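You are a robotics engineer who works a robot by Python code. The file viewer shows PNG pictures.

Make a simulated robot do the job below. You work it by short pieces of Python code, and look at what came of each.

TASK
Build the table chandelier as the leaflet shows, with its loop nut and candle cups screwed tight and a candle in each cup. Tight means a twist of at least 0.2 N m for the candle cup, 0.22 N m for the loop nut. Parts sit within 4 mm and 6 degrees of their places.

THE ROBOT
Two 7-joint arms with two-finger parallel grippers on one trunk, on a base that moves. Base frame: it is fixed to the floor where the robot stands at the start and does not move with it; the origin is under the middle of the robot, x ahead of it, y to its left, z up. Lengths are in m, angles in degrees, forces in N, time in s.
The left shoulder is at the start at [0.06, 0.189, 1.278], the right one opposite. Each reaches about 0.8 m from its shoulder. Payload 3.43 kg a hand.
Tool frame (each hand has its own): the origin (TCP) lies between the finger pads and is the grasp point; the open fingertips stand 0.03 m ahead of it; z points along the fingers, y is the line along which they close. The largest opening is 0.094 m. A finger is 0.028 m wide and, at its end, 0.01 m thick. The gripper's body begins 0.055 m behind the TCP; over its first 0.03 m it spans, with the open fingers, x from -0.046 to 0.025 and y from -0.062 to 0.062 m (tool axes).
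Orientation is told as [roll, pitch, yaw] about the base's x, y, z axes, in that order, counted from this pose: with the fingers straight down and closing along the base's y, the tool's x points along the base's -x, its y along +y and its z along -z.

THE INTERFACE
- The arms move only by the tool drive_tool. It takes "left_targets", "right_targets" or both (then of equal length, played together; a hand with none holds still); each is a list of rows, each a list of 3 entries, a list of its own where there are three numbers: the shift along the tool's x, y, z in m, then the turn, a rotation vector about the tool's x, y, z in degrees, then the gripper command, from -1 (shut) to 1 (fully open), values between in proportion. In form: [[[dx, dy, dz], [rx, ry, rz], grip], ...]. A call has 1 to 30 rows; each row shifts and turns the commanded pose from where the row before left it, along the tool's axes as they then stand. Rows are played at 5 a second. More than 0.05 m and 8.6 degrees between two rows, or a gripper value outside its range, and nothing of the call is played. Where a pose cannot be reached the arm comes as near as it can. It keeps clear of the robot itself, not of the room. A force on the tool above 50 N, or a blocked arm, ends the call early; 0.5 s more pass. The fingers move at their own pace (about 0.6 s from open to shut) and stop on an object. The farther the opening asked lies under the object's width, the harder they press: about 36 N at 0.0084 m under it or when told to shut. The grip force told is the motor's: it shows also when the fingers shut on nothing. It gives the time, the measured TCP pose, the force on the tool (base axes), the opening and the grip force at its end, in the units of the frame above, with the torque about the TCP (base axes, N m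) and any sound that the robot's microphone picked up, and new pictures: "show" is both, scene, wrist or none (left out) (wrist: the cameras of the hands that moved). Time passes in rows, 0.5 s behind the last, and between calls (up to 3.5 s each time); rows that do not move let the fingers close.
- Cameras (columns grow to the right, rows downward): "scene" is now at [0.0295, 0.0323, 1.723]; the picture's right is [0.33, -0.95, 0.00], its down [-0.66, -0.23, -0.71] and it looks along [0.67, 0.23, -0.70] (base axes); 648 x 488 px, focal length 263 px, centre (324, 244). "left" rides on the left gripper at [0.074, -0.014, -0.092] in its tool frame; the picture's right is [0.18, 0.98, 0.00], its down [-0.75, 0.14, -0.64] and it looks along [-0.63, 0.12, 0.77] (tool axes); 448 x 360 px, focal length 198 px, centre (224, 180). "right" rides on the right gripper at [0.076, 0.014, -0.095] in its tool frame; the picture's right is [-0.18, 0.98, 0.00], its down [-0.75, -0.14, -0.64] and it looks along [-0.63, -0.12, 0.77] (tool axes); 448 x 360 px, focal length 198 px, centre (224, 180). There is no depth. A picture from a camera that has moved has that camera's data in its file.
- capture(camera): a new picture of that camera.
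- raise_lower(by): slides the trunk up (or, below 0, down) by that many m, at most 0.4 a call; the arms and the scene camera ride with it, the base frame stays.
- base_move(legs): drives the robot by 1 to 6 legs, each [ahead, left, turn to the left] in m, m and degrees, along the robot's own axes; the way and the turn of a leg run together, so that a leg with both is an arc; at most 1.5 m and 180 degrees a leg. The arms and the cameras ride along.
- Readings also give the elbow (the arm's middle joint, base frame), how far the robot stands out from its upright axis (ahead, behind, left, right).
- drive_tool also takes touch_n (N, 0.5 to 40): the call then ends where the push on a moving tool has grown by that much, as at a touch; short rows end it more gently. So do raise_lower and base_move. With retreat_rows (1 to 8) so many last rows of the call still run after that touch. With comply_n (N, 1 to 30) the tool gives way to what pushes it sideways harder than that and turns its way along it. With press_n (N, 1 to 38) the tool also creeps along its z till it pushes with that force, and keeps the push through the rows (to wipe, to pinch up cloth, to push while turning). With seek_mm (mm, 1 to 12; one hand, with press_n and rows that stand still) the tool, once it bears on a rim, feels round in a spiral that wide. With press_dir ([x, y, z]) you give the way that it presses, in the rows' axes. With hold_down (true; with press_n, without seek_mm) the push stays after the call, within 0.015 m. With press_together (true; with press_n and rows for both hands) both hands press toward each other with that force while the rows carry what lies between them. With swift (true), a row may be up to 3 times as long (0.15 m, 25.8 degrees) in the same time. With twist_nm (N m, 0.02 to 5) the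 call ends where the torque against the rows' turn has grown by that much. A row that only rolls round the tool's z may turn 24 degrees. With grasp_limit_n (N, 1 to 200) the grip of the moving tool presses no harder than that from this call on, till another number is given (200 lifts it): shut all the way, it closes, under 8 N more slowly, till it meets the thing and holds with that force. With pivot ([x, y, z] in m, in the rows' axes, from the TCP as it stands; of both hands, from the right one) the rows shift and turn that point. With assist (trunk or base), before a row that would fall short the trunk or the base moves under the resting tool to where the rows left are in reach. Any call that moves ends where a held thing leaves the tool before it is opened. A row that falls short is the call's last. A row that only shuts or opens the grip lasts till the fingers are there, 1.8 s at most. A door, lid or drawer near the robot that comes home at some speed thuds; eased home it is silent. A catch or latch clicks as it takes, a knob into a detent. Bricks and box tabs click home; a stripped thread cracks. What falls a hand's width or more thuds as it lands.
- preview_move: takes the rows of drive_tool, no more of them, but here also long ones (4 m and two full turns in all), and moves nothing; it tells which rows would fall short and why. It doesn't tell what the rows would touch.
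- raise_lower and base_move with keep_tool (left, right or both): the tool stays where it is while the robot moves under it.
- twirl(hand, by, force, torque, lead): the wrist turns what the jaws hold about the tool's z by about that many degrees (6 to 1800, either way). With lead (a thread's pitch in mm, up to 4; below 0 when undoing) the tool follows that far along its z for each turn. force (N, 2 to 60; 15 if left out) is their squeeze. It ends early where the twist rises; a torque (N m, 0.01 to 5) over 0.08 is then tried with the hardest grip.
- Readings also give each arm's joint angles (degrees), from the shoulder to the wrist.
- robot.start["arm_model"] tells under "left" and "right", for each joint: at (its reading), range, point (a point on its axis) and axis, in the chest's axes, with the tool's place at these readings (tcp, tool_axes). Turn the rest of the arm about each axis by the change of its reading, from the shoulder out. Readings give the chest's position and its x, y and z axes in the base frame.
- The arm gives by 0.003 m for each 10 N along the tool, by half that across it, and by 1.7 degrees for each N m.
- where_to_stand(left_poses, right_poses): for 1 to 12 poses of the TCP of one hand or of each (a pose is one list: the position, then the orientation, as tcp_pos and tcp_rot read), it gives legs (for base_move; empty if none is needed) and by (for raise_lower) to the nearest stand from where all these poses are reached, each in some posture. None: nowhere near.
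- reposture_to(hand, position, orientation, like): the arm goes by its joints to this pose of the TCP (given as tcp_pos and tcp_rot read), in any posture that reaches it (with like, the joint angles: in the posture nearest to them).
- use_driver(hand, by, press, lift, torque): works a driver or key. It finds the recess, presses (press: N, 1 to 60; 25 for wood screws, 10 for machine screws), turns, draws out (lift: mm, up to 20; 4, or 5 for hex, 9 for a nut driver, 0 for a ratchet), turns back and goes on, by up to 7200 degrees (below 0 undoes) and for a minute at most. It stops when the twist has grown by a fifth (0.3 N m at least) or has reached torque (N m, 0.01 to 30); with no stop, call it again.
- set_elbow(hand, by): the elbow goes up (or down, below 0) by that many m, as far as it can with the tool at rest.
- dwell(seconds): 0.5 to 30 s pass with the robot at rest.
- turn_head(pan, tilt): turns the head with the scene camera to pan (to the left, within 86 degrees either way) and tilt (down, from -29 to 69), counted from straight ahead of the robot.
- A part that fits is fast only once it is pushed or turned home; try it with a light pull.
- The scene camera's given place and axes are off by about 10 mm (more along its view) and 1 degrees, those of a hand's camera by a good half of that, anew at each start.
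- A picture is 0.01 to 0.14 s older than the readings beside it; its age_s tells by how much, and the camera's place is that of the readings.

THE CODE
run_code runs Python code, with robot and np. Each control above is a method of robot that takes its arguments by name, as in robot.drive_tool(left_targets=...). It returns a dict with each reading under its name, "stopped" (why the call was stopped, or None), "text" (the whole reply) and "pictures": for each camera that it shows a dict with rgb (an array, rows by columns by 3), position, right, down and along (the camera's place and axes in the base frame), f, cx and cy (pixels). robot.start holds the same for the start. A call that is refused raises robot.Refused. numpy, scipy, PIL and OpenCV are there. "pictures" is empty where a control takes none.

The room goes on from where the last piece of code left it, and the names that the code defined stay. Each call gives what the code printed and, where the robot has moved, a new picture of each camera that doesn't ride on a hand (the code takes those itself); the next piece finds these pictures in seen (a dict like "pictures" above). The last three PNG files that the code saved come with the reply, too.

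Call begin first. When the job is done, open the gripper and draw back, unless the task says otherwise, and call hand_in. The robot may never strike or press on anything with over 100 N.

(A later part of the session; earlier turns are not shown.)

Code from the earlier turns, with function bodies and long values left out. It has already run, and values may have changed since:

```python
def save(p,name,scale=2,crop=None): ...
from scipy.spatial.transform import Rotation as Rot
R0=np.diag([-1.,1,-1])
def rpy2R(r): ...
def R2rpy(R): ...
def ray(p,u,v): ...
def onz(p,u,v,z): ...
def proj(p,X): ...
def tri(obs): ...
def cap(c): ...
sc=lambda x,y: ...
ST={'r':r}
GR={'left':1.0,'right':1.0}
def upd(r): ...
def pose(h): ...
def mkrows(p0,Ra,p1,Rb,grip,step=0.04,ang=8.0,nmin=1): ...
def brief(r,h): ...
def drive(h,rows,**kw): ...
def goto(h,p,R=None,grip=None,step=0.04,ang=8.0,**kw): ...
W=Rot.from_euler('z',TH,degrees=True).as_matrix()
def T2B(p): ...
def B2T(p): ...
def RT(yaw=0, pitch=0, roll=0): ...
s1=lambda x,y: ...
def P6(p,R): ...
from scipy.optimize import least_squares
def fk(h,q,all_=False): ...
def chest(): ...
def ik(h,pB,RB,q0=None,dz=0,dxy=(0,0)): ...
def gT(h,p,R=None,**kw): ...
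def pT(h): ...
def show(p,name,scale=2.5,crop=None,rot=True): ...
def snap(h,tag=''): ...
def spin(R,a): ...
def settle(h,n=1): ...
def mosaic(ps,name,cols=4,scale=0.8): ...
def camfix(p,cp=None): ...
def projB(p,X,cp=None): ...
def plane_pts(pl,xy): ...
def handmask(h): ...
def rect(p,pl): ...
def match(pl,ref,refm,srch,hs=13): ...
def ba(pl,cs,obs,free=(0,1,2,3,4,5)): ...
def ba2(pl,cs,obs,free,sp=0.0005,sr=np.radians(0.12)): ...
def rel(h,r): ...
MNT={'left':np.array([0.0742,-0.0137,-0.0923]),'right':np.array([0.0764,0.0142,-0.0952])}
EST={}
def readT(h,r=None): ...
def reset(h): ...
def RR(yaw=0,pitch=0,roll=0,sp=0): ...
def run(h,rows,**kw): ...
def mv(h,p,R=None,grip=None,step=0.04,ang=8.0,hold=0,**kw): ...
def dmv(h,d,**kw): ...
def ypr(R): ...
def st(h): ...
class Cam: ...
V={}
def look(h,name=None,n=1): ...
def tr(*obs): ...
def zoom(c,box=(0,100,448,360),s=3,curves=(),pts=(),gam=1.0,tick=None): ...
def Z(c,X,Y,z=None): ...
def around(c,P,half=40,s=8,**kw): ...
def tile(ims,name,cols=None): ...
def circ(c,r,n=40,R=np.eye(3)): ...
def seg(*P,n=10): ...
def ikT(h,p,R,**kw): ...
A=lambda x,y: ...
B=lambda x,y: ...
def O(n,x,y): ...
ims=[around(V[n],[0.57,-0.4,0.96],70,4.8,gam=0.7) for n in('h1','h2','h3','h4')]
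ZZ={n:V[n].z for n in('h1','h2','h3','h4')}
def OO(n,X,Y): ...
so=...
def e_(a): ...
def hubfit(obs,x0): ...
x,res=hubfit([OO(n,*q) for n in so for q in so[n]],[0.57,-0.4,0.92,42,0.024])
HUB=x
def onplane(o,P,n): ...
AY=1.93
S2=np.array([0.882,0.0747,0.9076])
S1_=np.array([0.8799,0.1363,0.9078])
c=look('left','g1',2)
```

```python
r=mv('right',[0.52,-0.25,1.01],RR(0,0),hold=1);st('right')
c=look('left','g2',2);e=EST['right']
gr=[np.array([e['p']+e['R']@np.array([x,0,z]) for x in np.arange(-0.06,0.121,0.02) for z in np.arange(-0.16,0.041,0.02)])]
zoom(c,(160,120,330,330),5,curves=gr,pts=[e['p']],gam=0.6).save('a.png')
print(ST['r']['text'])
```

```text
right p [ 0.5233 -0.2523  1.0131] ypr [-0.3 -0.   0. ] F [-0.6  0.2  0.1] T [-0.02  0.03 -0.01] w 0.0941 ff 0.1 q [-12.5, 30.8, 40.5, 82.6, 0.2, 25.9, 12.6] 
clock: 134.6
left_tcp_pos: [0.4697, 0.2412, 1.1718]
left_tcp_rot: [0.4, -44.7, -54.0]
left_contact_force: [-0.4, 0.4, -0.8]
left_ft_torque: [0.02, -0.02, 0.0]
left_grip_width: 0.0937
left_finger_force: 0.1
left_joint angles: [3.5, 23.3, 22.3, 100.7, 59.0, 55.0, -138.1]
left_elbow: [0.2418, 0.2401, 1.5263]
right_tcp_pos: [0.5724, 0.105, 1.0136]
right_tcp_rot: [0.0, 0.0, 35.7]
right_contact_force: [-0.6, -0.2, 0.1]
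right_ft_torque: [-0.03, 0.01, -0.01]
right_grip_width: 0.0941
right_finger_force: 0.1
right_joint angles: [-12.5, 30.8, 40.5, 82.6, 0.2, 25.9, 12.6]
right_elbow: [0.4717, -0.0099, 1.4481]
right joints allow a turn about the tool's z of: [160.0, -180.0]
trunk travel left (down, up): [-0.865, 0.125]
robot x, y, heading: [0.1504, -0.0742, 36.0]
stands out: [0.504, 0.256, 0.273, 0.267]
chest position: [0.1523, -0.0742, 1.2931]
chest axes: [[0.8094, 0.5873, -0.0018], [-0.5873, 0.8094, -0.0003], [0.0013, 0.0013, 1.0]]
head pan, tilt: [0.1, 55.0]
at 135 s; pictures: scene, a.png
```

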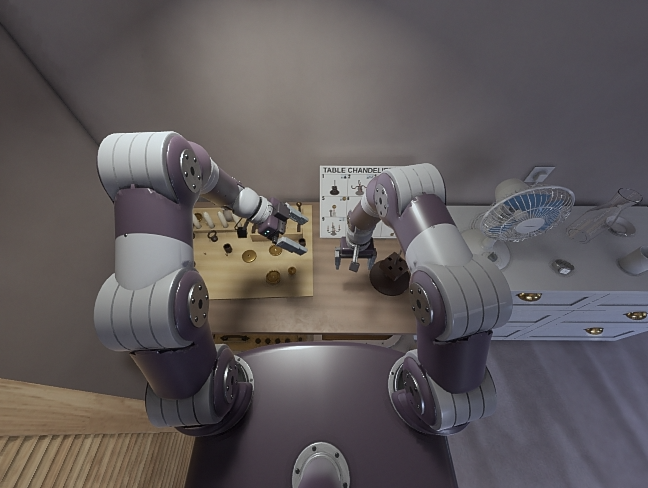

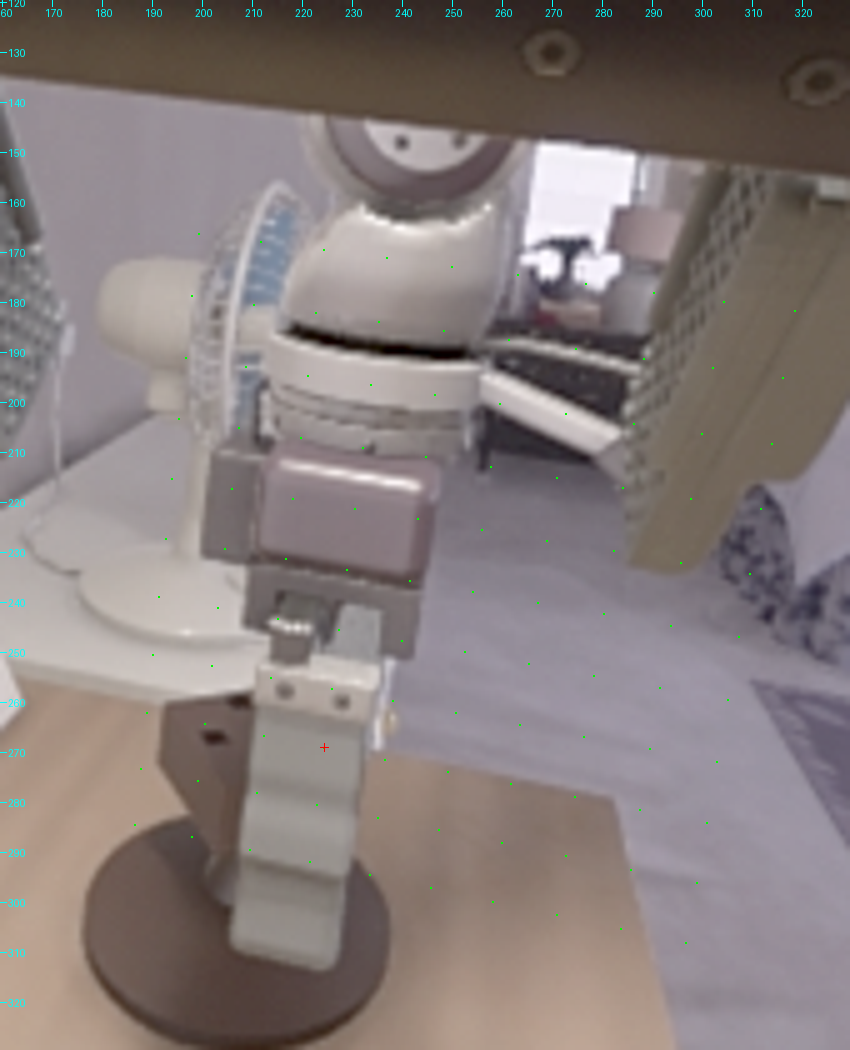

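```python
_run0=run
def oth(h): return 'left' if h=='right' else 'right'
def run(h,rows,**kw):
    r=_run0(h,rows,**kw)
    o=oth(h);m,Rm=readT(o,r);e=EST[o]
    if np.linalg.norm(m-e['p'])>0.0028: EST[o]=dict(p=m,R=Rm,v=0.5)
    else:
        v=e['v']+0.03;K=v/(v+1.0);EST[o]=dict(p=e['p']+K*(m-e['p']),R=Rm,v=(1-K)*v)
    return r
def gw(w): return float(np.clip(w/0.094*2-1,-1,1))
def grip(h,g,n=2,**kw): return run(h,[[[0,0,0],[0,0,0],float(g)]]*n,**kw)
def box(c,yaw,lo,hi,n=8):
    a,b=e_(yaw),e_(yaw+90);P=lambda i,j,k:np.array(c)+a*(lo,hi)[i][0]+b*(lo,hi)[j][1]+np.array([0,0,(lo,hi)[k][2]])
    return np.vstack([seg(P(0,0,k),P(1,0,k),P(1,1,k),P(0,1,k),P(0,0,k),n=n) for k in(0,1)]+[seg(P(i,j,0),P(i,j,1),n=4) for i in(0,1) for j in(0,1)])
r=mv('right',[0.5,-0.30,1.15],RR(0,0))
r=mv('left',[0.62,0.0,1.08],RR(AY,40));st('left')
STUD=[S1_+ -0.06135*k*e_(AY+90) for k in range(4)];print(STUD)
r=mv('left',[0.715,0.008,0.95],RR(AY,40),grip=gw(0.04),hold=2);st('left')
c=look('left','pg',2)
zoom(c,(120,140,340,330),6,gam=0.6,curves=[box(s-[0,0,0.9076],AY,(-0.139,-0.006,0.879),(-0.105,0.006,0.889)) for s in STUD]).save('a.png')
```

```text
left p [ 0.615  -0.0028  1.0861] ypr [-3.7 40.1 -0.6] F [-1.   0.3  0.6] T [-0.    0.01  0.02] w 0.0937 ff 0.1 q [-5.3, -8.1, 89.3, 57.6, 158.8, -1.1, -157.6] 
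[array([0.8799, 0.1363, 0.9078]), array([0.882 , 0.075 , 0.9078]), array([0.884 , 0.0137, 0.9078]), array([ 0.8861, -0.0476,  0.9078])]
left p [0.7149 0.0058 0.9487] ypr [ 2.2 40.2 -0.2] F [ 0.7  0.4 -0.1] T [ 0.   -0.01  0.01] w 0.04 ff 0.1 q [-5.0, 44.7, 77.6, 12.8, 137.7, -6.6, -132.4]
at 141 s; pictures: scene, a.png
```

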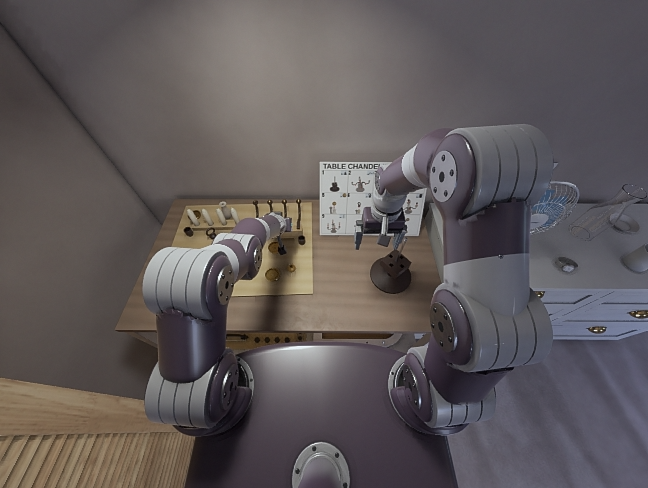

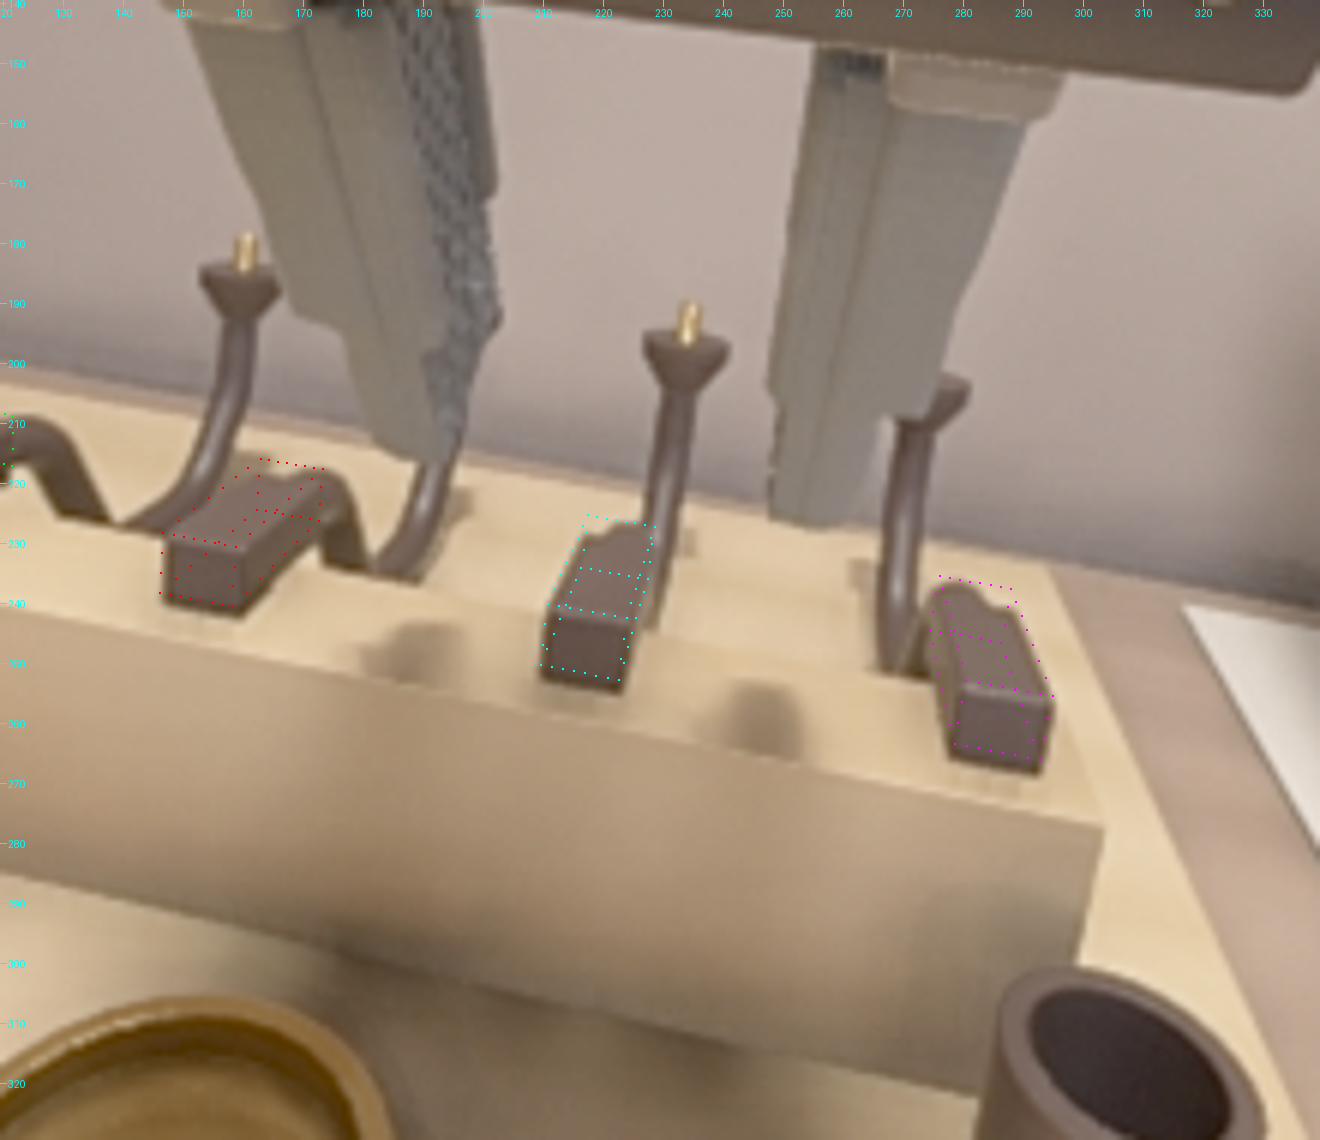

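```python
pg=V['pg'];zp=pg.z
print('rackNR',tr(Z(pg,1103,828),O('rack1',1084,762)))
print('bar3 bottom r',tr(Z(pg,622,693),Z(V['rack1'],208,399,(240,260,6))))
print('bar3 top r',tr(Z(pg,633,622),Z(V['rack1'],218,347,(240,260,6))))
print('bar3 top l',tr(Z(pg,546,611),Z(V['rack1'],124,331,(240,260,6))))
print('bar4 top r',tr(Z(pg,1052,702),Z(V['rack1'],680,437,(240,260,6))))
print('bar4 bottom r',tr(Z(pg,1041,775),Z(V['rack1'],657,488,(240,260,6))))
print('stud3',tr(Z(pg,690,301),O('rack1',795,326),O('rack2',786,366)))
def repo(h,p,R,like=None):
    kw={} if like is None else dict(like=[float(x) for x in like])
    r=upd(robot.reposture_to(hand=h,position=T2B(p).tolist(),orientation=R2rpy(W@R).tolist(),**kw));reset('left');reset('right');return r
r=mv('left',[0.68,0.008,1.10],RR(AY,40));st('left')
q,e=ikT('left',[0.68,0.008,1.08],RR(AY,30),q0=[0,45,10,80,0,10,0]);print(q,e)
r=repo('left',[0.68,0.008,1.08],RR(AY,30),q);st('left')
```

```text
rackNR (array([ 0.7423, -0.0667,  0.8739]), [[-0.3, 0.1], [0.3, -0.0]])
bar3 bottom r (array([0.747 , 0.0025, 0.8762]), [[-0.1, 0.0], [0.1, -0.0]])
bar3 top r (array([0.7478, 0.0027, 0.8872]), [[-0.5, 0.2], [0.5, -0.2]])
bar3 top l (array([0.7476, 0.0159, 0.8864]), [[-0.3, 0.1], [0.3, -0.1]])
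bar4 top r (array([ 0.749 , -0.0587,  0.8874]), [[-0.1, 0.1], [0.2, -0.0]])
bar4 bottom r (array([ 0.7485, -0.0591,  0.8762]), [[-0.1, 0.0], [0.1, -0.0]])
stud3 (array([0.885 , 0.0138, 0.9068]), [[-0.1, -0.4], [-0.2, 0.2], [-0.0, 0.5]])
left p [0.6799 0.0094 1.0979] ypr [ 2.  40.  -0.1] F [0.3 1.1 0.7] T [ 0.    0.   -0.01] w 0.04 ff 0.1 q [-5.0, 10.9, 70.2, 53.5, 141.3, -7.1, -136.1] 
[ -4.  34.  28.  80. -21.   9.  26.] 0.0
left p [0.6794 0.0082 1.079 ] ypr [ 2.1 29.8  0. ] F [-0.2  0.6 -1. ] T [-0.01 -0.13 -0.01] w 0.04 ff 0.0 q [-4.7, 31.3, 36.1, 74.0, -21.0, 9.5, 26.6]
at 145 s; pictures: scene
```

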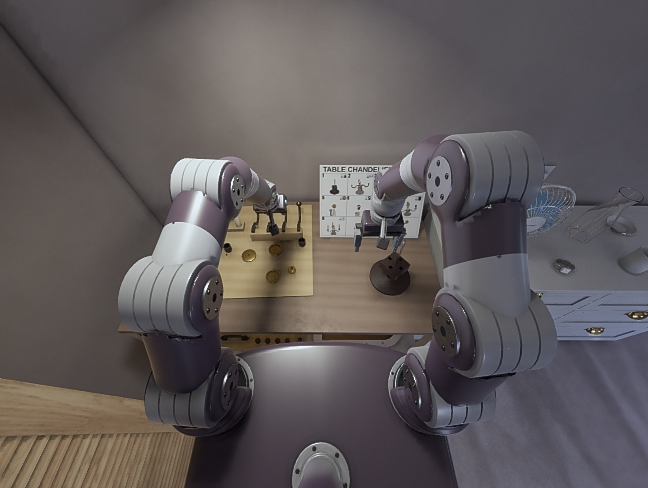

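```python
def trunk(z,keep=None):
    by=z-ST['r']['chest position'][2]
    kw={} if keep is None else dict(keep_tool=keep)
    r=upd(robot.raise_lower(by=float(by),**kw));reset('left');reset('right');return r
mv('right',[0.5,-0.28,1.2],RR(0,0));mv('left',[0.68,0.008,1.13],RR(AY,30))
r=trunk(1.18);st('left');st('right');print(r['chest position'])
TL=38
BAR=[np.array([0.7477,0.0093,0.8814])+0.06135*(2-k)*e_(AY+90) for k in range(4)]  # centre of the bar's inner end face
def armgrip(k): return BAR[k]+0.002*e_(AY)+[0,0,0.0268]
g=armgrip(2)
r=mv('left',g+[-0.012,0,0.04],RR(AY,TL),grip=gw(0.035),hold=1);st('left')
r=mv('left',g+[-0.003,0,0.010],RR(AY,TL),hold=1);st('left')
r=mv('left',g,RR(AY,TL),step=0.004,touch_n=5);st('left');print(g)
c=look('left','pg',2)
zoom(c,(150,140,310,280),7,gam=0.6,curves=[box(b,AY,(0,-0.006,-0.006),(0.034,0.006,0.006)) for b in BAR]).save('a.png')
```

```text
left p [0.6798 0.0059 1.0312] ypr [ 1.6 30.  -0.1] F [-0.8  0.2  0.5] T [-0.02  0.01 -0.03] w 0.04 ff 0.0 q [-4.6, 26.9, 30.8, 77.7, -12.2, 15.0, 17.2] 
right p [ 0.4997 -0.2784  1.1014] ypr [0.2 0.1 0.1] F [-0.4  0.5 -0.5] T [-0.02 -0.01  0.02] w 0.0941 ff 0.1 q [-9.2, 8.7, 22.3, 99.5, 0.2, 49.3, 8.7] 
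[0.1513, -0.073, 1.1802]
left p [0.7385 0.0122 0.9488] ypr [ 1.9 37.7  0.1] F [ 0.7 -0.4  0. ] T [ 0.01 -0.01 -0.03] w 0.0346 ff 0.1 q [-4.0, 39.5, 44.5, 52.8, -33.9, 6.7, 38.5] 
left p [0.7473 0.0099 0.9173] ypr [ 1.9 38.2 -0.1] F [0.1 0.3 0.3] T [ 0.01 -0.04  0.01] w 0.0346 ff 0.0 q [-4.1, 45.5, 46.6, 44.6, -36.1, 6.5, 40.7] 
left p [0.7495 0.0069 0.9092] ypr [ 2.  38.3  0. ] F [-0.4  0.2  1.2] T [ 0.   -0.01 -0.04] w 0.0346 ff 0.0 q [-4.3, 47.4, 46.5, 42.6, -36.3, 6.6, 41.1] 
[0.7497 0.0094 0.9082]
at 152 s; pictures: scene, a.png
```

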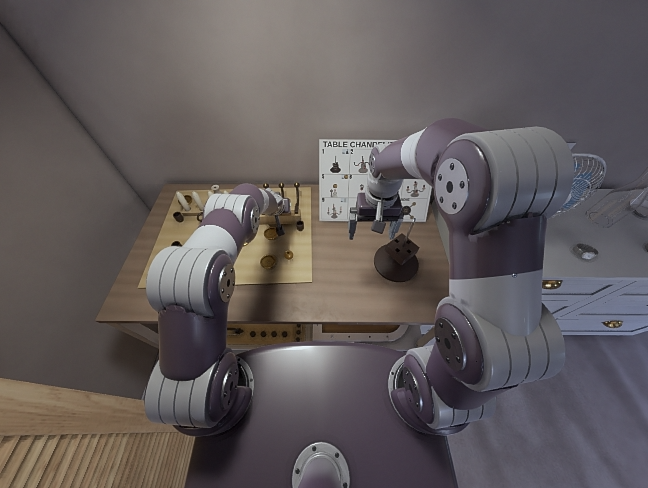

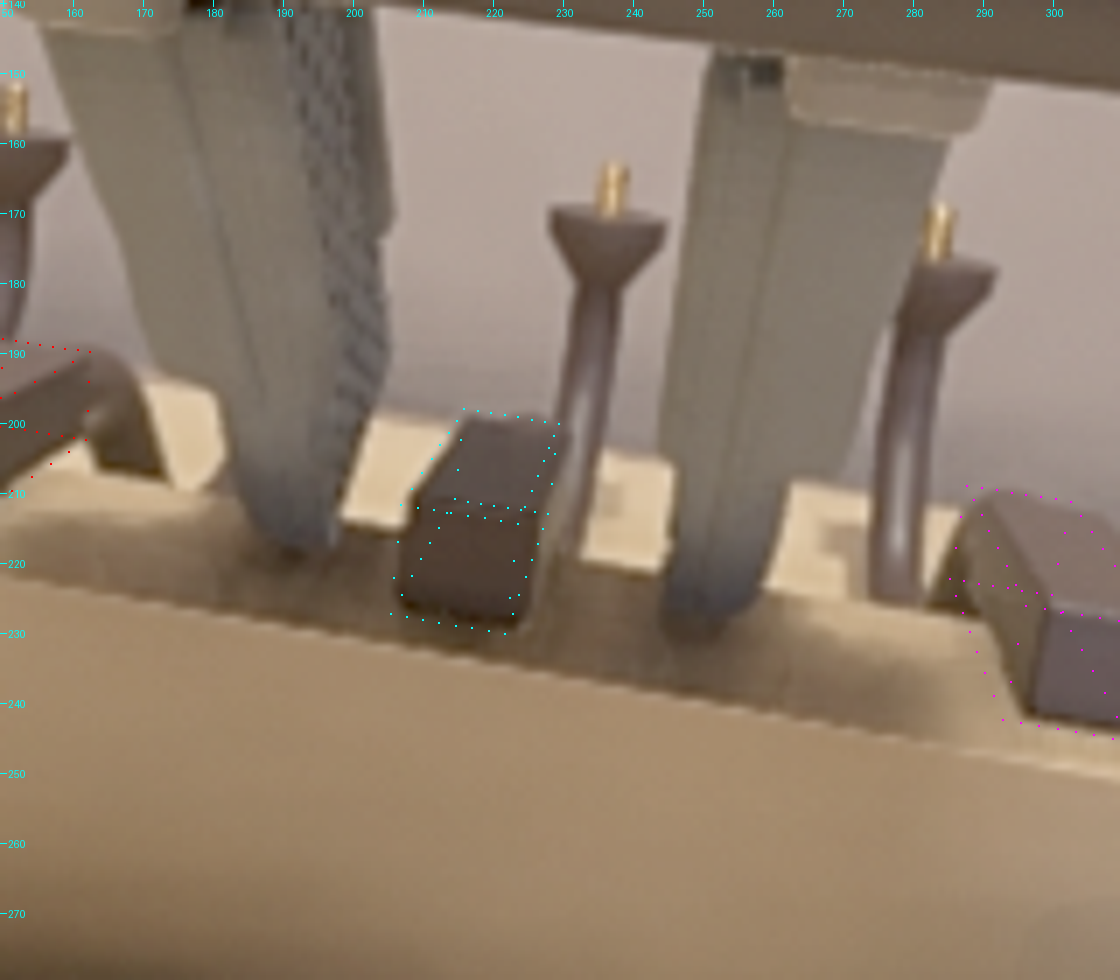

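```python
LOG=[]
_run1=run
def run(h,rows,**kw):
    r=_run1(h,rows,**kw)
    m,Rm=readT(h,r);cm=B2T(r['pictures'][h]['position'])-Rm@MNT[h]
    c,C=chest();P,Rt=fk(h,r[h+'_joint angles'])
    LOG.append(dict(h=h,tcp=m,cam=cm,fk=B2T(C@P),chest=B2T(c),cmd=EST[h]['cmd'],est=EST[h]['p'].copy()))
    return r
def plog(n):
    for l in LOG[-n:]:print(*[k+str((l[k]*1000).round(1)) for k in('cmd','tcp','cam','fk','chest','est')])
r=dmv('left',[0,0.0017,0],hold=1)
r=grip('left',gw(0.022));st('left')
r=grip('left',-1,3);st('left')
plog(3)
c=look('left','pg',2)
zoom(c,(150,140,310,280),6,gam=0.6,curves=[box(b,AY,(0,-0.006,-0.006),(0.034,0.006,0.006)) for b in BAR]).save('a.png')
```

```text
left p [0.75   0.009  0.9087] ypr [ 2.5 38.4 -0. ] F [ 0.2 -0.   4. ] T [ 0.04 -0.02  0.  ] w 0.0217 ff 0.5 q [-4.2, 47.2, 47.6, 41.4, -36.8, 6.9, 41.9] 
left p [0.75   0.0091 0.9085] ypr [ 1.9 38.3  0.1] F [-0.8 -0.6  5.8] T [-0.01  0.01  0.02] w 0.0133 ff 35.7 q [-4.1, 47.4, 46.8, 42.4, -36.4, 6.5, 41.0] 
cmd[749.5   8.6 909.2] tcp[749.7   6.8 909.1] cam[749.4   9.1 908.1] fk[ 669.2  156.9 -271. ] chest[  80.2 -148.6 1181.7] est[749.5   8.4 908.9]
cmd[749.5   8.4 908.9] tcp[750.    9.7 908.3] cam[751.4  10.3 908.4] fk[ 668.9  157.3 -271.5] chest[  80.2 -148.  1181.6] est[750.    9.  908.7]
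cmd[750.    9.  908.7] tcp[749.8   9.5 908.4] cam[750.5   9.7 907.8] fk[ 668.3  157.4 -271.9] chest[  80.1 -148.2 1181.6] est[750.    9.1 908.5]
at 155 s; pictures: scene, a.png
```

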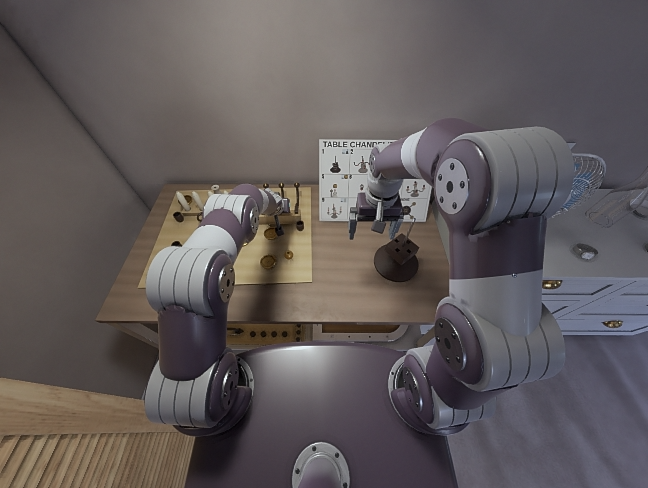

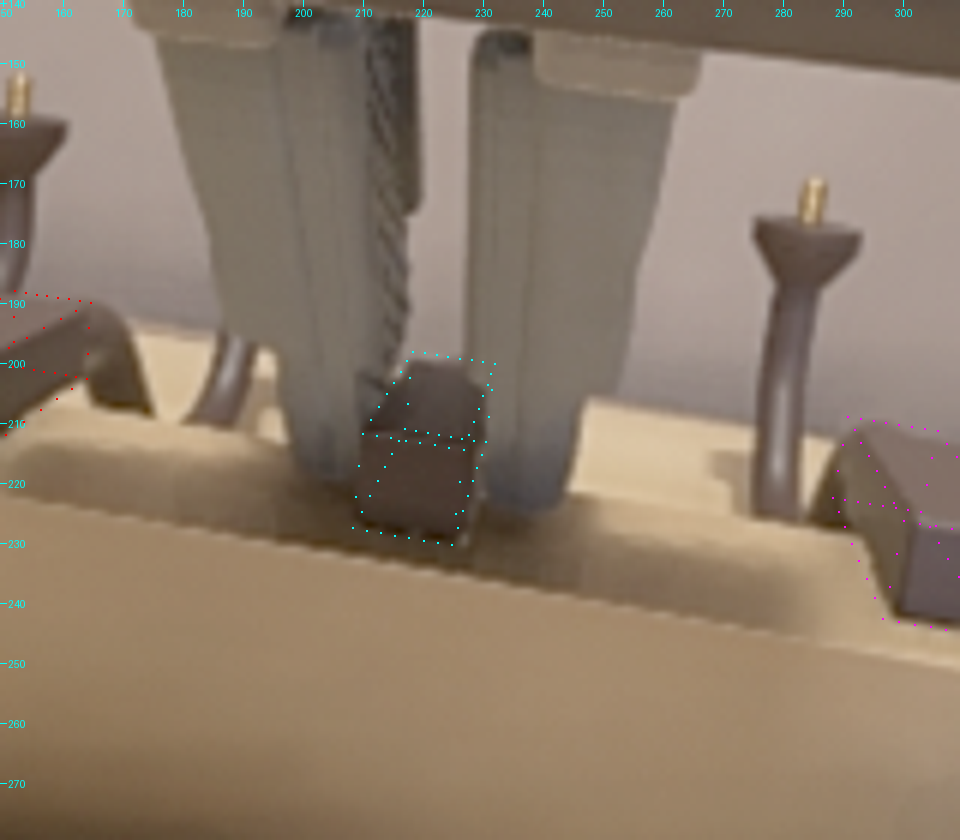

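```python
e=EST['left'];print(e['p'])
# arm frame: origin = centre of the bar's inner end face, x outward along the arm, z up
def Rz(a): return Rot.from_euler('z',a,degrees=True).as_matrix()
HELD={}
def hold(h,p,R): e=EST[h];HELD[h]=(e['R'].T@(np.array(p)-e['p']),e['R'].T@R)
def objpose(h): e=EST[h];return e['p']+e['R']@HELD[h][0],e['R']@HELD[h][1]
def toolfor(h,p,R): Rt=R@HELD[h][1].T;return np.array(p)-Rt@HELD[h][0],Rt
hold('left',BAR[2],Rz(AY))
r=dmv('left',[0,0,0.012],step=0.004,hold=2);st('left')
r=dmv('left',[0,0,0.05],step=0.005,touch_n=12,hold=2);st('left')
plog(2)
c=look('left','pg',2)
zoom(c,(150,140,310,300),6,gam=0.6).save('a.png')
```

```text
[0.75   0.0091 0.9085]
left p [0.7501 0.0098 0.9179] ypr [ 2.  37.9  0.1] F [ 0.7 -0.2 -2.7] T [-0.03  0.16  0.  ] w 0.0133 ff 36.0 q [-4.1, 46.2, 44.5, 45.9, -34.8, 6.6, 39.4] 
left p [0.7496 0.0098 0.9677] ypr [ 2.  37.9  0.1] F [ 0.5  0.7 -2.5] T [-0.    0.15  0.01] w 0.0133 ff 36.2 q [-4.2, 41.5, 36.9, 56.5, -28.3, 8.0, 33.0] 
cmd[750.    9.1 920.5] tcp[750.6   8.8 918.6] cam[749.8  10.7 917.4] fk[ 667.7  157.1 -261.4] chest[  81.5 -148.2 1181.6] est[750.1   9.8 917.9]
cmd[750.1   9.8 967.9] tcp[748.8   8.8 968.7] cam[749.9  10.6 966.6] fk[ 667.9  156.  -211. ] chest[  81.  -148.2 1181.6] est[749.6   9.8 967.7]
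at 159 s; pictures: scene, a.png
```

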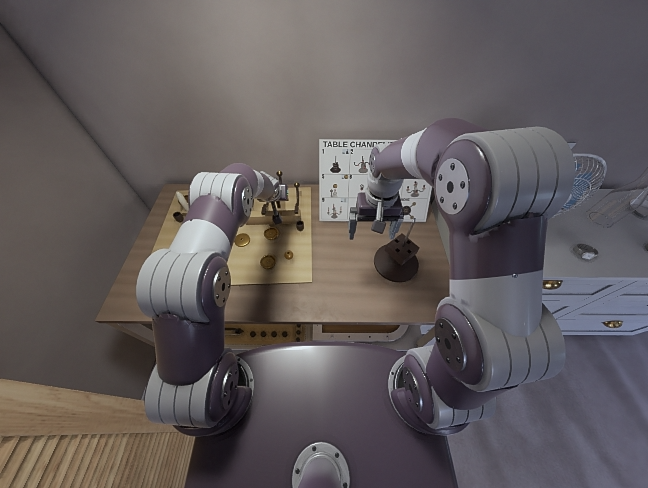

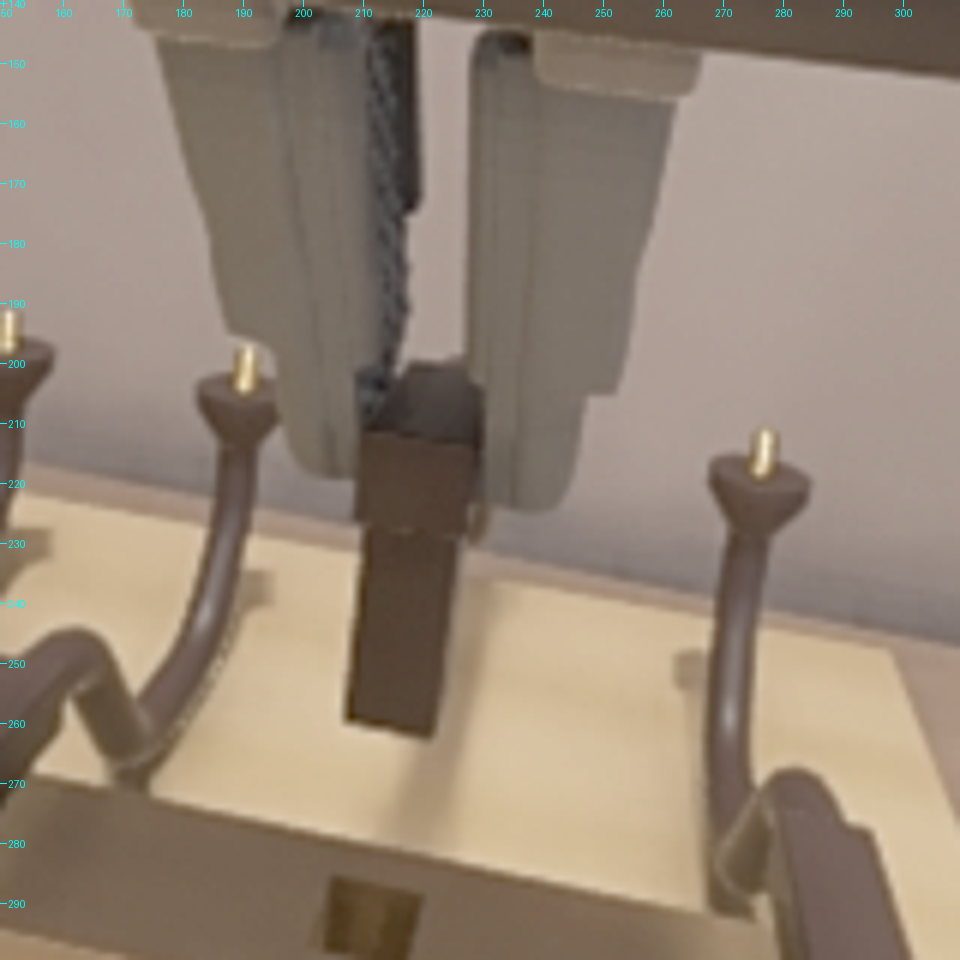

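```python
r=dmv('left',[0,0,0.05],step=0.02);st('left')
H0=HUB[:3].copy();HY=HUB[3]
for dz in(0,0.1):
    print('dz',dz)
    for k in range(4):
        a=HY+90*k;yaw=(a+360)%360-180
        print(k,yaw,[ikT('right',H0+0.078*e_(a)+[0,0,z],RR(yaw),dz=dz,q0=[0,30,25,85,0,35,-yaw]) for z in(0.015,0.12)])
    for y in(-50,-70,-90):
        print(y,ikT('left',[0.54,-0.10,1.02],RR(y,TL),dz=dz,q0=[-15,35,25,85,30,20,-60]),ikT('right',np.array([0.54,-0.10,1.0])+0.057*e_(y),RR(y+180),dz=dz,q0=[-20,30,25,85,0,35,-90]))
print('fan',tr(O('hubtop',1290,190),Z(V['g1'],640,640,(0,0,3))))
```

```text
left p [0.7516 0.0078 1.0195] ypr [ 2.  37.9  0.1] F [-0.8  0.1 -2.7] T [-0.01  0.13  0.  ] w 0.0133 ff 35.8 q [-4.3, 38.3, 29.3, 63.5, -19.6, 11.6, 24.2] 
dz 0
0 -141.9781899535456 [(array([  3.,  47.,  20.,  70.,  -0.,  43., 139.]), 0.0), (array([  3.,  43.,   4.,  79.,  -0.,  54., 139.]), 0.0)]
1 -51.97818995354561 [(array([ 2., 27., 32., 94., -0., 26., 50.]), 0.0), (array([ 2., 16., 25., 98., -0., 41., 50.]), 0.0)]
2 38.02181004645445 [(array([ 18.,  28.,  32.,  93.,  -0.,  27., -56.]), 0.0), (array([ 18.,  17.,  25.,  97.,  -0.,  42., -56.]), 0.0)]
3 128.02181004645445 [(array([  16.,   48.,   19.,   68.,   -0.,   44., -144.]), 0.0), (array([  16.,   52.,  -12.,   86.,   -0.,   54., -144.]), 0.2)]
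-50 (array([  -8.,  -10.,   74.,   79.,   75.,   26., -109.]), 0.0) (array([ -24.,   39.,   19.,   74.,   -0.,   48., -106.]), 0.0)
-70 (array([  -3.,    8.,   53.,   85.,   67.,   38., -123.]), 0.0) (array([-24.,  35.,  21.,  79.,  -0.,  45., -86.]), 0.0)
-90 (array([  -2.,   22.,   37.,   85.,   54.,   49., -130.]), 0.0) (array([-24.,  31.,  23.,  83.,  -0.,  42., -66.]), 0.0)
dz 0.1
0 -141.9781899535456 [(array([  3.,  62.,  20.,  62.,  -0.,  36., 139.]), 0.0), (array([  3.,  47.,  20.,  70.,  -0.,  44., 139.]), 0.0)]
1 -51.97818995354561 [(array([ 2., 43., 36., 85., -0., 16., 50.]), 0.0), (array([ 2., 27., 32., 95., -0., 27., 50.]), 0.0)]
2 38.02181004645445 [(array([ 18.,  43.,  35.,  84.,  -0.,  17., -56.]), 0.0), (array([ 18.,  28.,  31.,  93.,  -0.,  27., -56.]), 0.0)]
3 128.02181004645445 [(array([  16.,   63.,   20.,   61.,   -0.,   37., -144.]), 0.0), (array([  16.,   48.,   19.,   69.,   -0.,   45., -144.]), 0.0)]
-50 (array([  -8.,   -1.,   94.,   56.,   89.,   25., -125.]), 0.0) (array([ -24.,   51.,   22.,   70.,   -0.,   38., -106.]), 0.0)
-70 (array([  -3.,   16.,   71.,   66.,   76.,   36., -135.]), 0.0) (array([-24.,  47.,  25.,  74.,  -0.,  34., -86.]), 0.0)
-90 (array([  -2.,   32.,   48.,   73.,   61.,   45., -140.]), 0.0) (array([-24.,  43.,  27.,  79.,  -0.,  31., -65.]), 0.0)
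fan (array([ 0.6555, -0.8835,  0.9237]), [[-0.0, -0.1], [0.0, 0.0]])
at 160 s; pictures: scene
```

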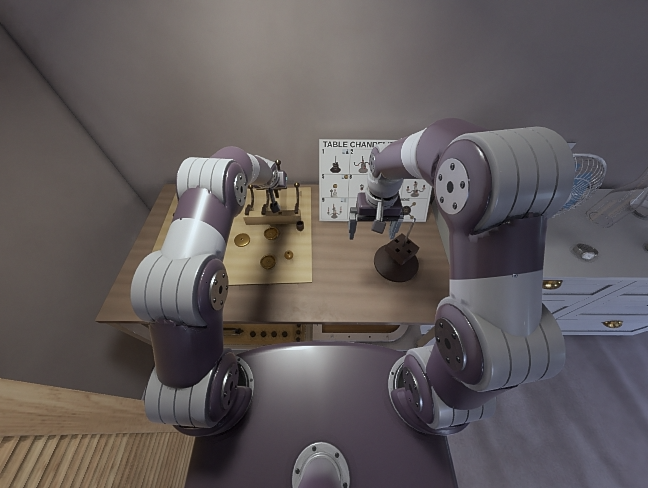

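```python
HO=np.array([0.58,-0.08,1.02]);HYAW=-75
print(ikT('right',[0.48,-0.20,1.04],RR(15,20)),ikT('left',HO,RR(HYAW,TL),q0=[-15,35,25,85,30,20,-60]))
r=mv('right',[0.45,-0.26,1.08],RR(15,10));st('right')
def carry_ho():
    r=mv('left',[0.70,0.01,1.06],RR(-10,22),step=0.025,ang=5);st('left')
    r=mv('left',[0.61,-0.05,1.04],RR(-60,25),step=0.025,ang=5);st('left')
    r=mv('left',HO,RR(HYAW,TL),step=0.025,ang=5,hold=2);st('left')
carry_ho()
r=mv('right',[0.48,-0.20,1.04],RR(15,20),hold=2);st('right')
c=look('right','s1',2)
p,R=objpose('left');print(p,ypr(R@R0))
def armmodel(p,R):
    b=box([0,0,0],0,(0,-0.0065,-0.006),(0.034,0.0065,0.006));t=box([0,0,0],0,(0.001,-0.0055,-0.031),(0.012,0.0055,-0.006),n=5)
    s=np.vstack([circ([0.137,0,0.0255],0.003,10),circ([0.137,0,0.016],0.011,20)])
    return [p+x@R.T for x in(b,t,s)]
zoom(c,(100,110,330,280),6,gam=0.6,curves=armmodel(p,R)).save('a.png')
```

```text
(array([-24.,  -1.,  40., 109., -14.,  13.,  22.]), 0.0) (array([   0.,   22.,   39.,   81.,   59.,   44., -122.]), 0.0)
right p [ 0.4492 -0.2609  1.0799] ypr [14.8 10.3 -0.2] F [ 0.2 -0.2  0.6] T [ 0.    0.   -0.02] w 0.0941 ff 0.0 q [-14.0, -4.9, 29.4, 116.0, 0.0, 29.1, -0.9] 
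left p [0.6995 0.0109 1.0588] ypr [-9.9 22.1  0. ] F [ 0.3 -0.5 -1.8] T [0.01 0.15 0.  ] w 0.0133 ff 36.4 q [-1.9, 35.0, 19.8, 69.8, 5.3, 33.6, -11.8] 
left p [ 0.6097 -0.0504  1.0396] ypr [-60.1  24.8   0.1] F [-0.6 -0.9 -2.7] T [0.09 0.05 0.04] w 0.0133 ff 36.3 q [-2.1, 21.5, 33.5, 79.2, 35.8, 37.4, -85.2] 
left p [ 0.5792 -0.0797  1.021 ] ypr [-75.   38.2   0. ] F [ 0.9 -0.1 -1.3] T [ 0.14  0.04 -0.01] w 0.0133 ff 36.1 q [0.4, 18.8, 44.6, 77.5, 57.9, 44.7, -120.1] 
right p [ 0.4753 -0.2015  1.0417] ypr [14.9 20.  -0. ] F [ 0.2  0.5 -0.1] T [-0.04  0.02  0.01] w 0.0941 ff 0.2 q [-23.7, -0.1, 36.5, 111.8, -13.9, 12.4, 21.8] 
[ 0.5786 -0.0774  0.9939] [-75.1  -0.3  -0.2]
at 168 s; pictures: scene, a.png
```

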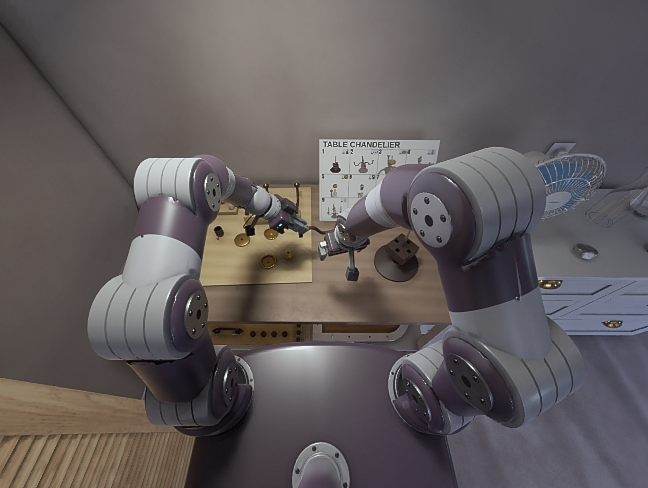

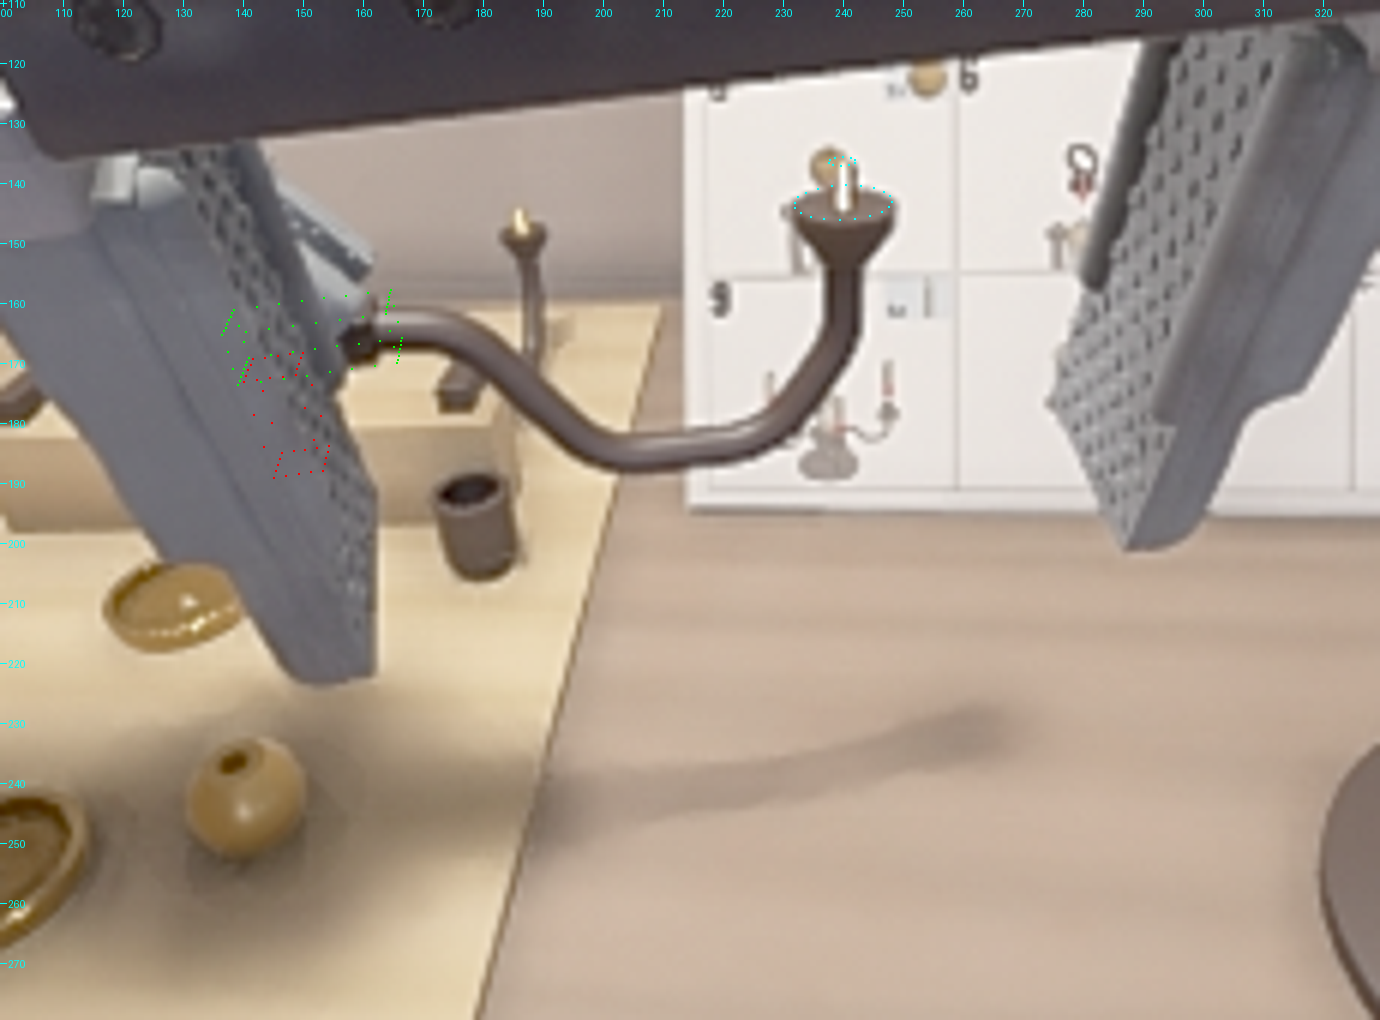

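```python
p,R=objpose('left');c=V['s1'];zs=c.z
def inarm(o): return (R.T@(onplane(o,p,R[:,1])-p)*1000).round(1)
for q in[(380,330),(440,328),(480,348),(530,393),(570,432),(620,452),(740,440),(790,410),(835,345),(844,280),(844,205),(844,162)]: print(inarm(Z(c,*q,zs)))
r=mv('right',[0.475,-0.185,1.03],RR(40,25),hold=2);st('right')
c=look('right','s2',3)
zoom(c,(160,120,300,230),9,gam=0.6,curves=armmodel(p,R)).save('a.png')
```

```text
[30.9  0.  -0.4]
[43.8  0.  -1.8]
[51.6 -0.  -8.1]
[ 60.9   0.  -21.3]
[ 68.6  -0.  -33.3]
[ 79.8  -0.  -40.9]
[109.5   0.  -42.5]
[122.5   0.  -36. ]
[134.2   0.  -19.8]
[136.8   0.   -3.1]
[137.2  -0.   15.3]
[137.4   0.   25.3]
right p [ 0.4788 -0.1827  1.0274] ypr [40.3 25.1  0. ] F [0.2 0.3 0.1] T [ 0.   -0.01 -0.01] w 0.0941 ff 0.1 q [-19.9, -11.5, 59.0, 98.4, 40.0, 13.2, -57.8]
at 169 s; pictures: scene, a.png
```

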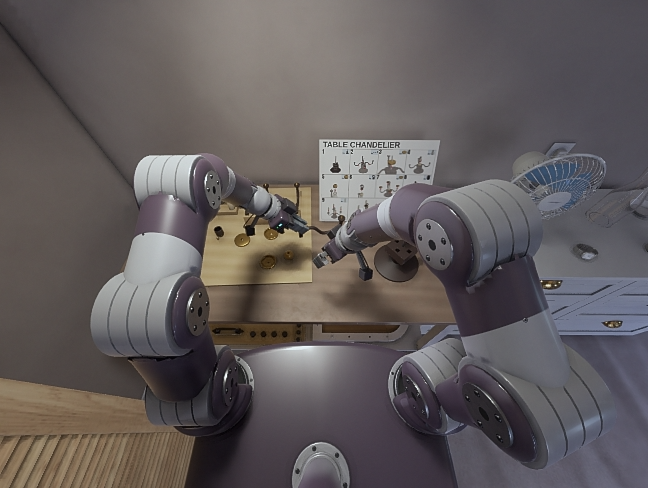

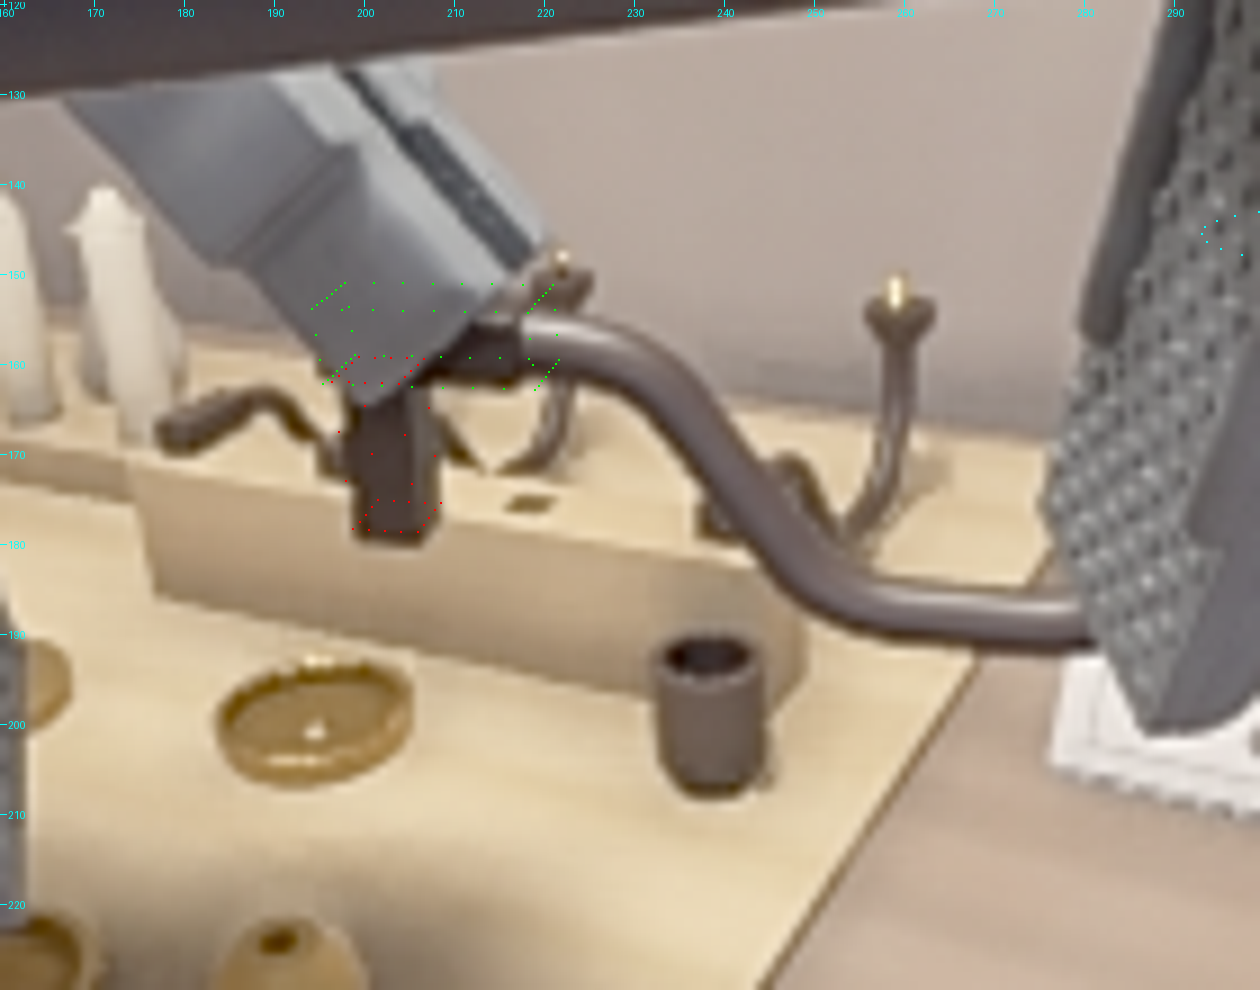

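```python
GX,GZ=0.057,-0.010
def rgrip():
    p,R=objpose('left');a=ypr(R@R0)[0];return p+GX*e_(a)+[0,0,GZ],RR((a+360)%360-180),a
g,Rg,a=rgrip();print(g,a)
r=mv('right',[0.47,-0.22,1.09],RR(40,10),grip=gw(0.035));st('right')
r=mv('right',[0.53,-0.21,1.09],RR(105,0));st('right')
r=mv('right',g+0.02*e_(a)+[0,0,0.10],Rg,hold=1);st('right')
e=EST['right'];rows=mkrows(e['p'],e['R'],g,Rg,GR['right'],0.02)
print(robot.preview_move(right_targets=rows)['text'])
c=look('right','s3',2);p,R=objpose('left')
tube=np.array([[31,0,0],[44,0,-2],[52,0,-8],[61,0,-21],[69,0,-33],[80,0,-41],[110,0,-42.5],[122.5,0,-36],[134,0,-20],[137,0,-3]])/1000
zoom(c,(130,120,330,360),4.5,gam=0.6,curves=armmodel(p,R)+[p+tube@R.T]).save('a.png')
```

```text
[ 0.5936 -0.1323  0.984 ] -74.9
right p [ 0.4691 -0.2188  1.0896] ypr [39.9 10.  -0.1] F [ 0.5  0.9 -0.4] T [ 0.01 -0.01  0.01] w 0.0353 ff 0.1 q [-17.7, -3.8, 35.2, 104.0, 6.2, 35.3, -27.0] 
right p [ 0.531  -0.211   1.0904] ypr [105.2  -0.2   0.1] F [0.7 0.1 0.5] T [ 0.02 -0.    0.01] w 0.0353 ff 0.1 q [-17.9, 14.5, 28.2, 84.1, -0.2, 53.1, -87.3] 
right p [ 0.5712 -0.1762  1.088 ] ypr [105.   -0.   -0.1] F [ 0.1  0.9 -0.6] T [0.01 0.   0.01] w 0.0353 ff 0.1 q [-20.5, 28.5, 20.3, 75.8, -0.2, 55.2, -84.4] 
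every row is in reach
at 174 s; pictures: scene, a.png
```

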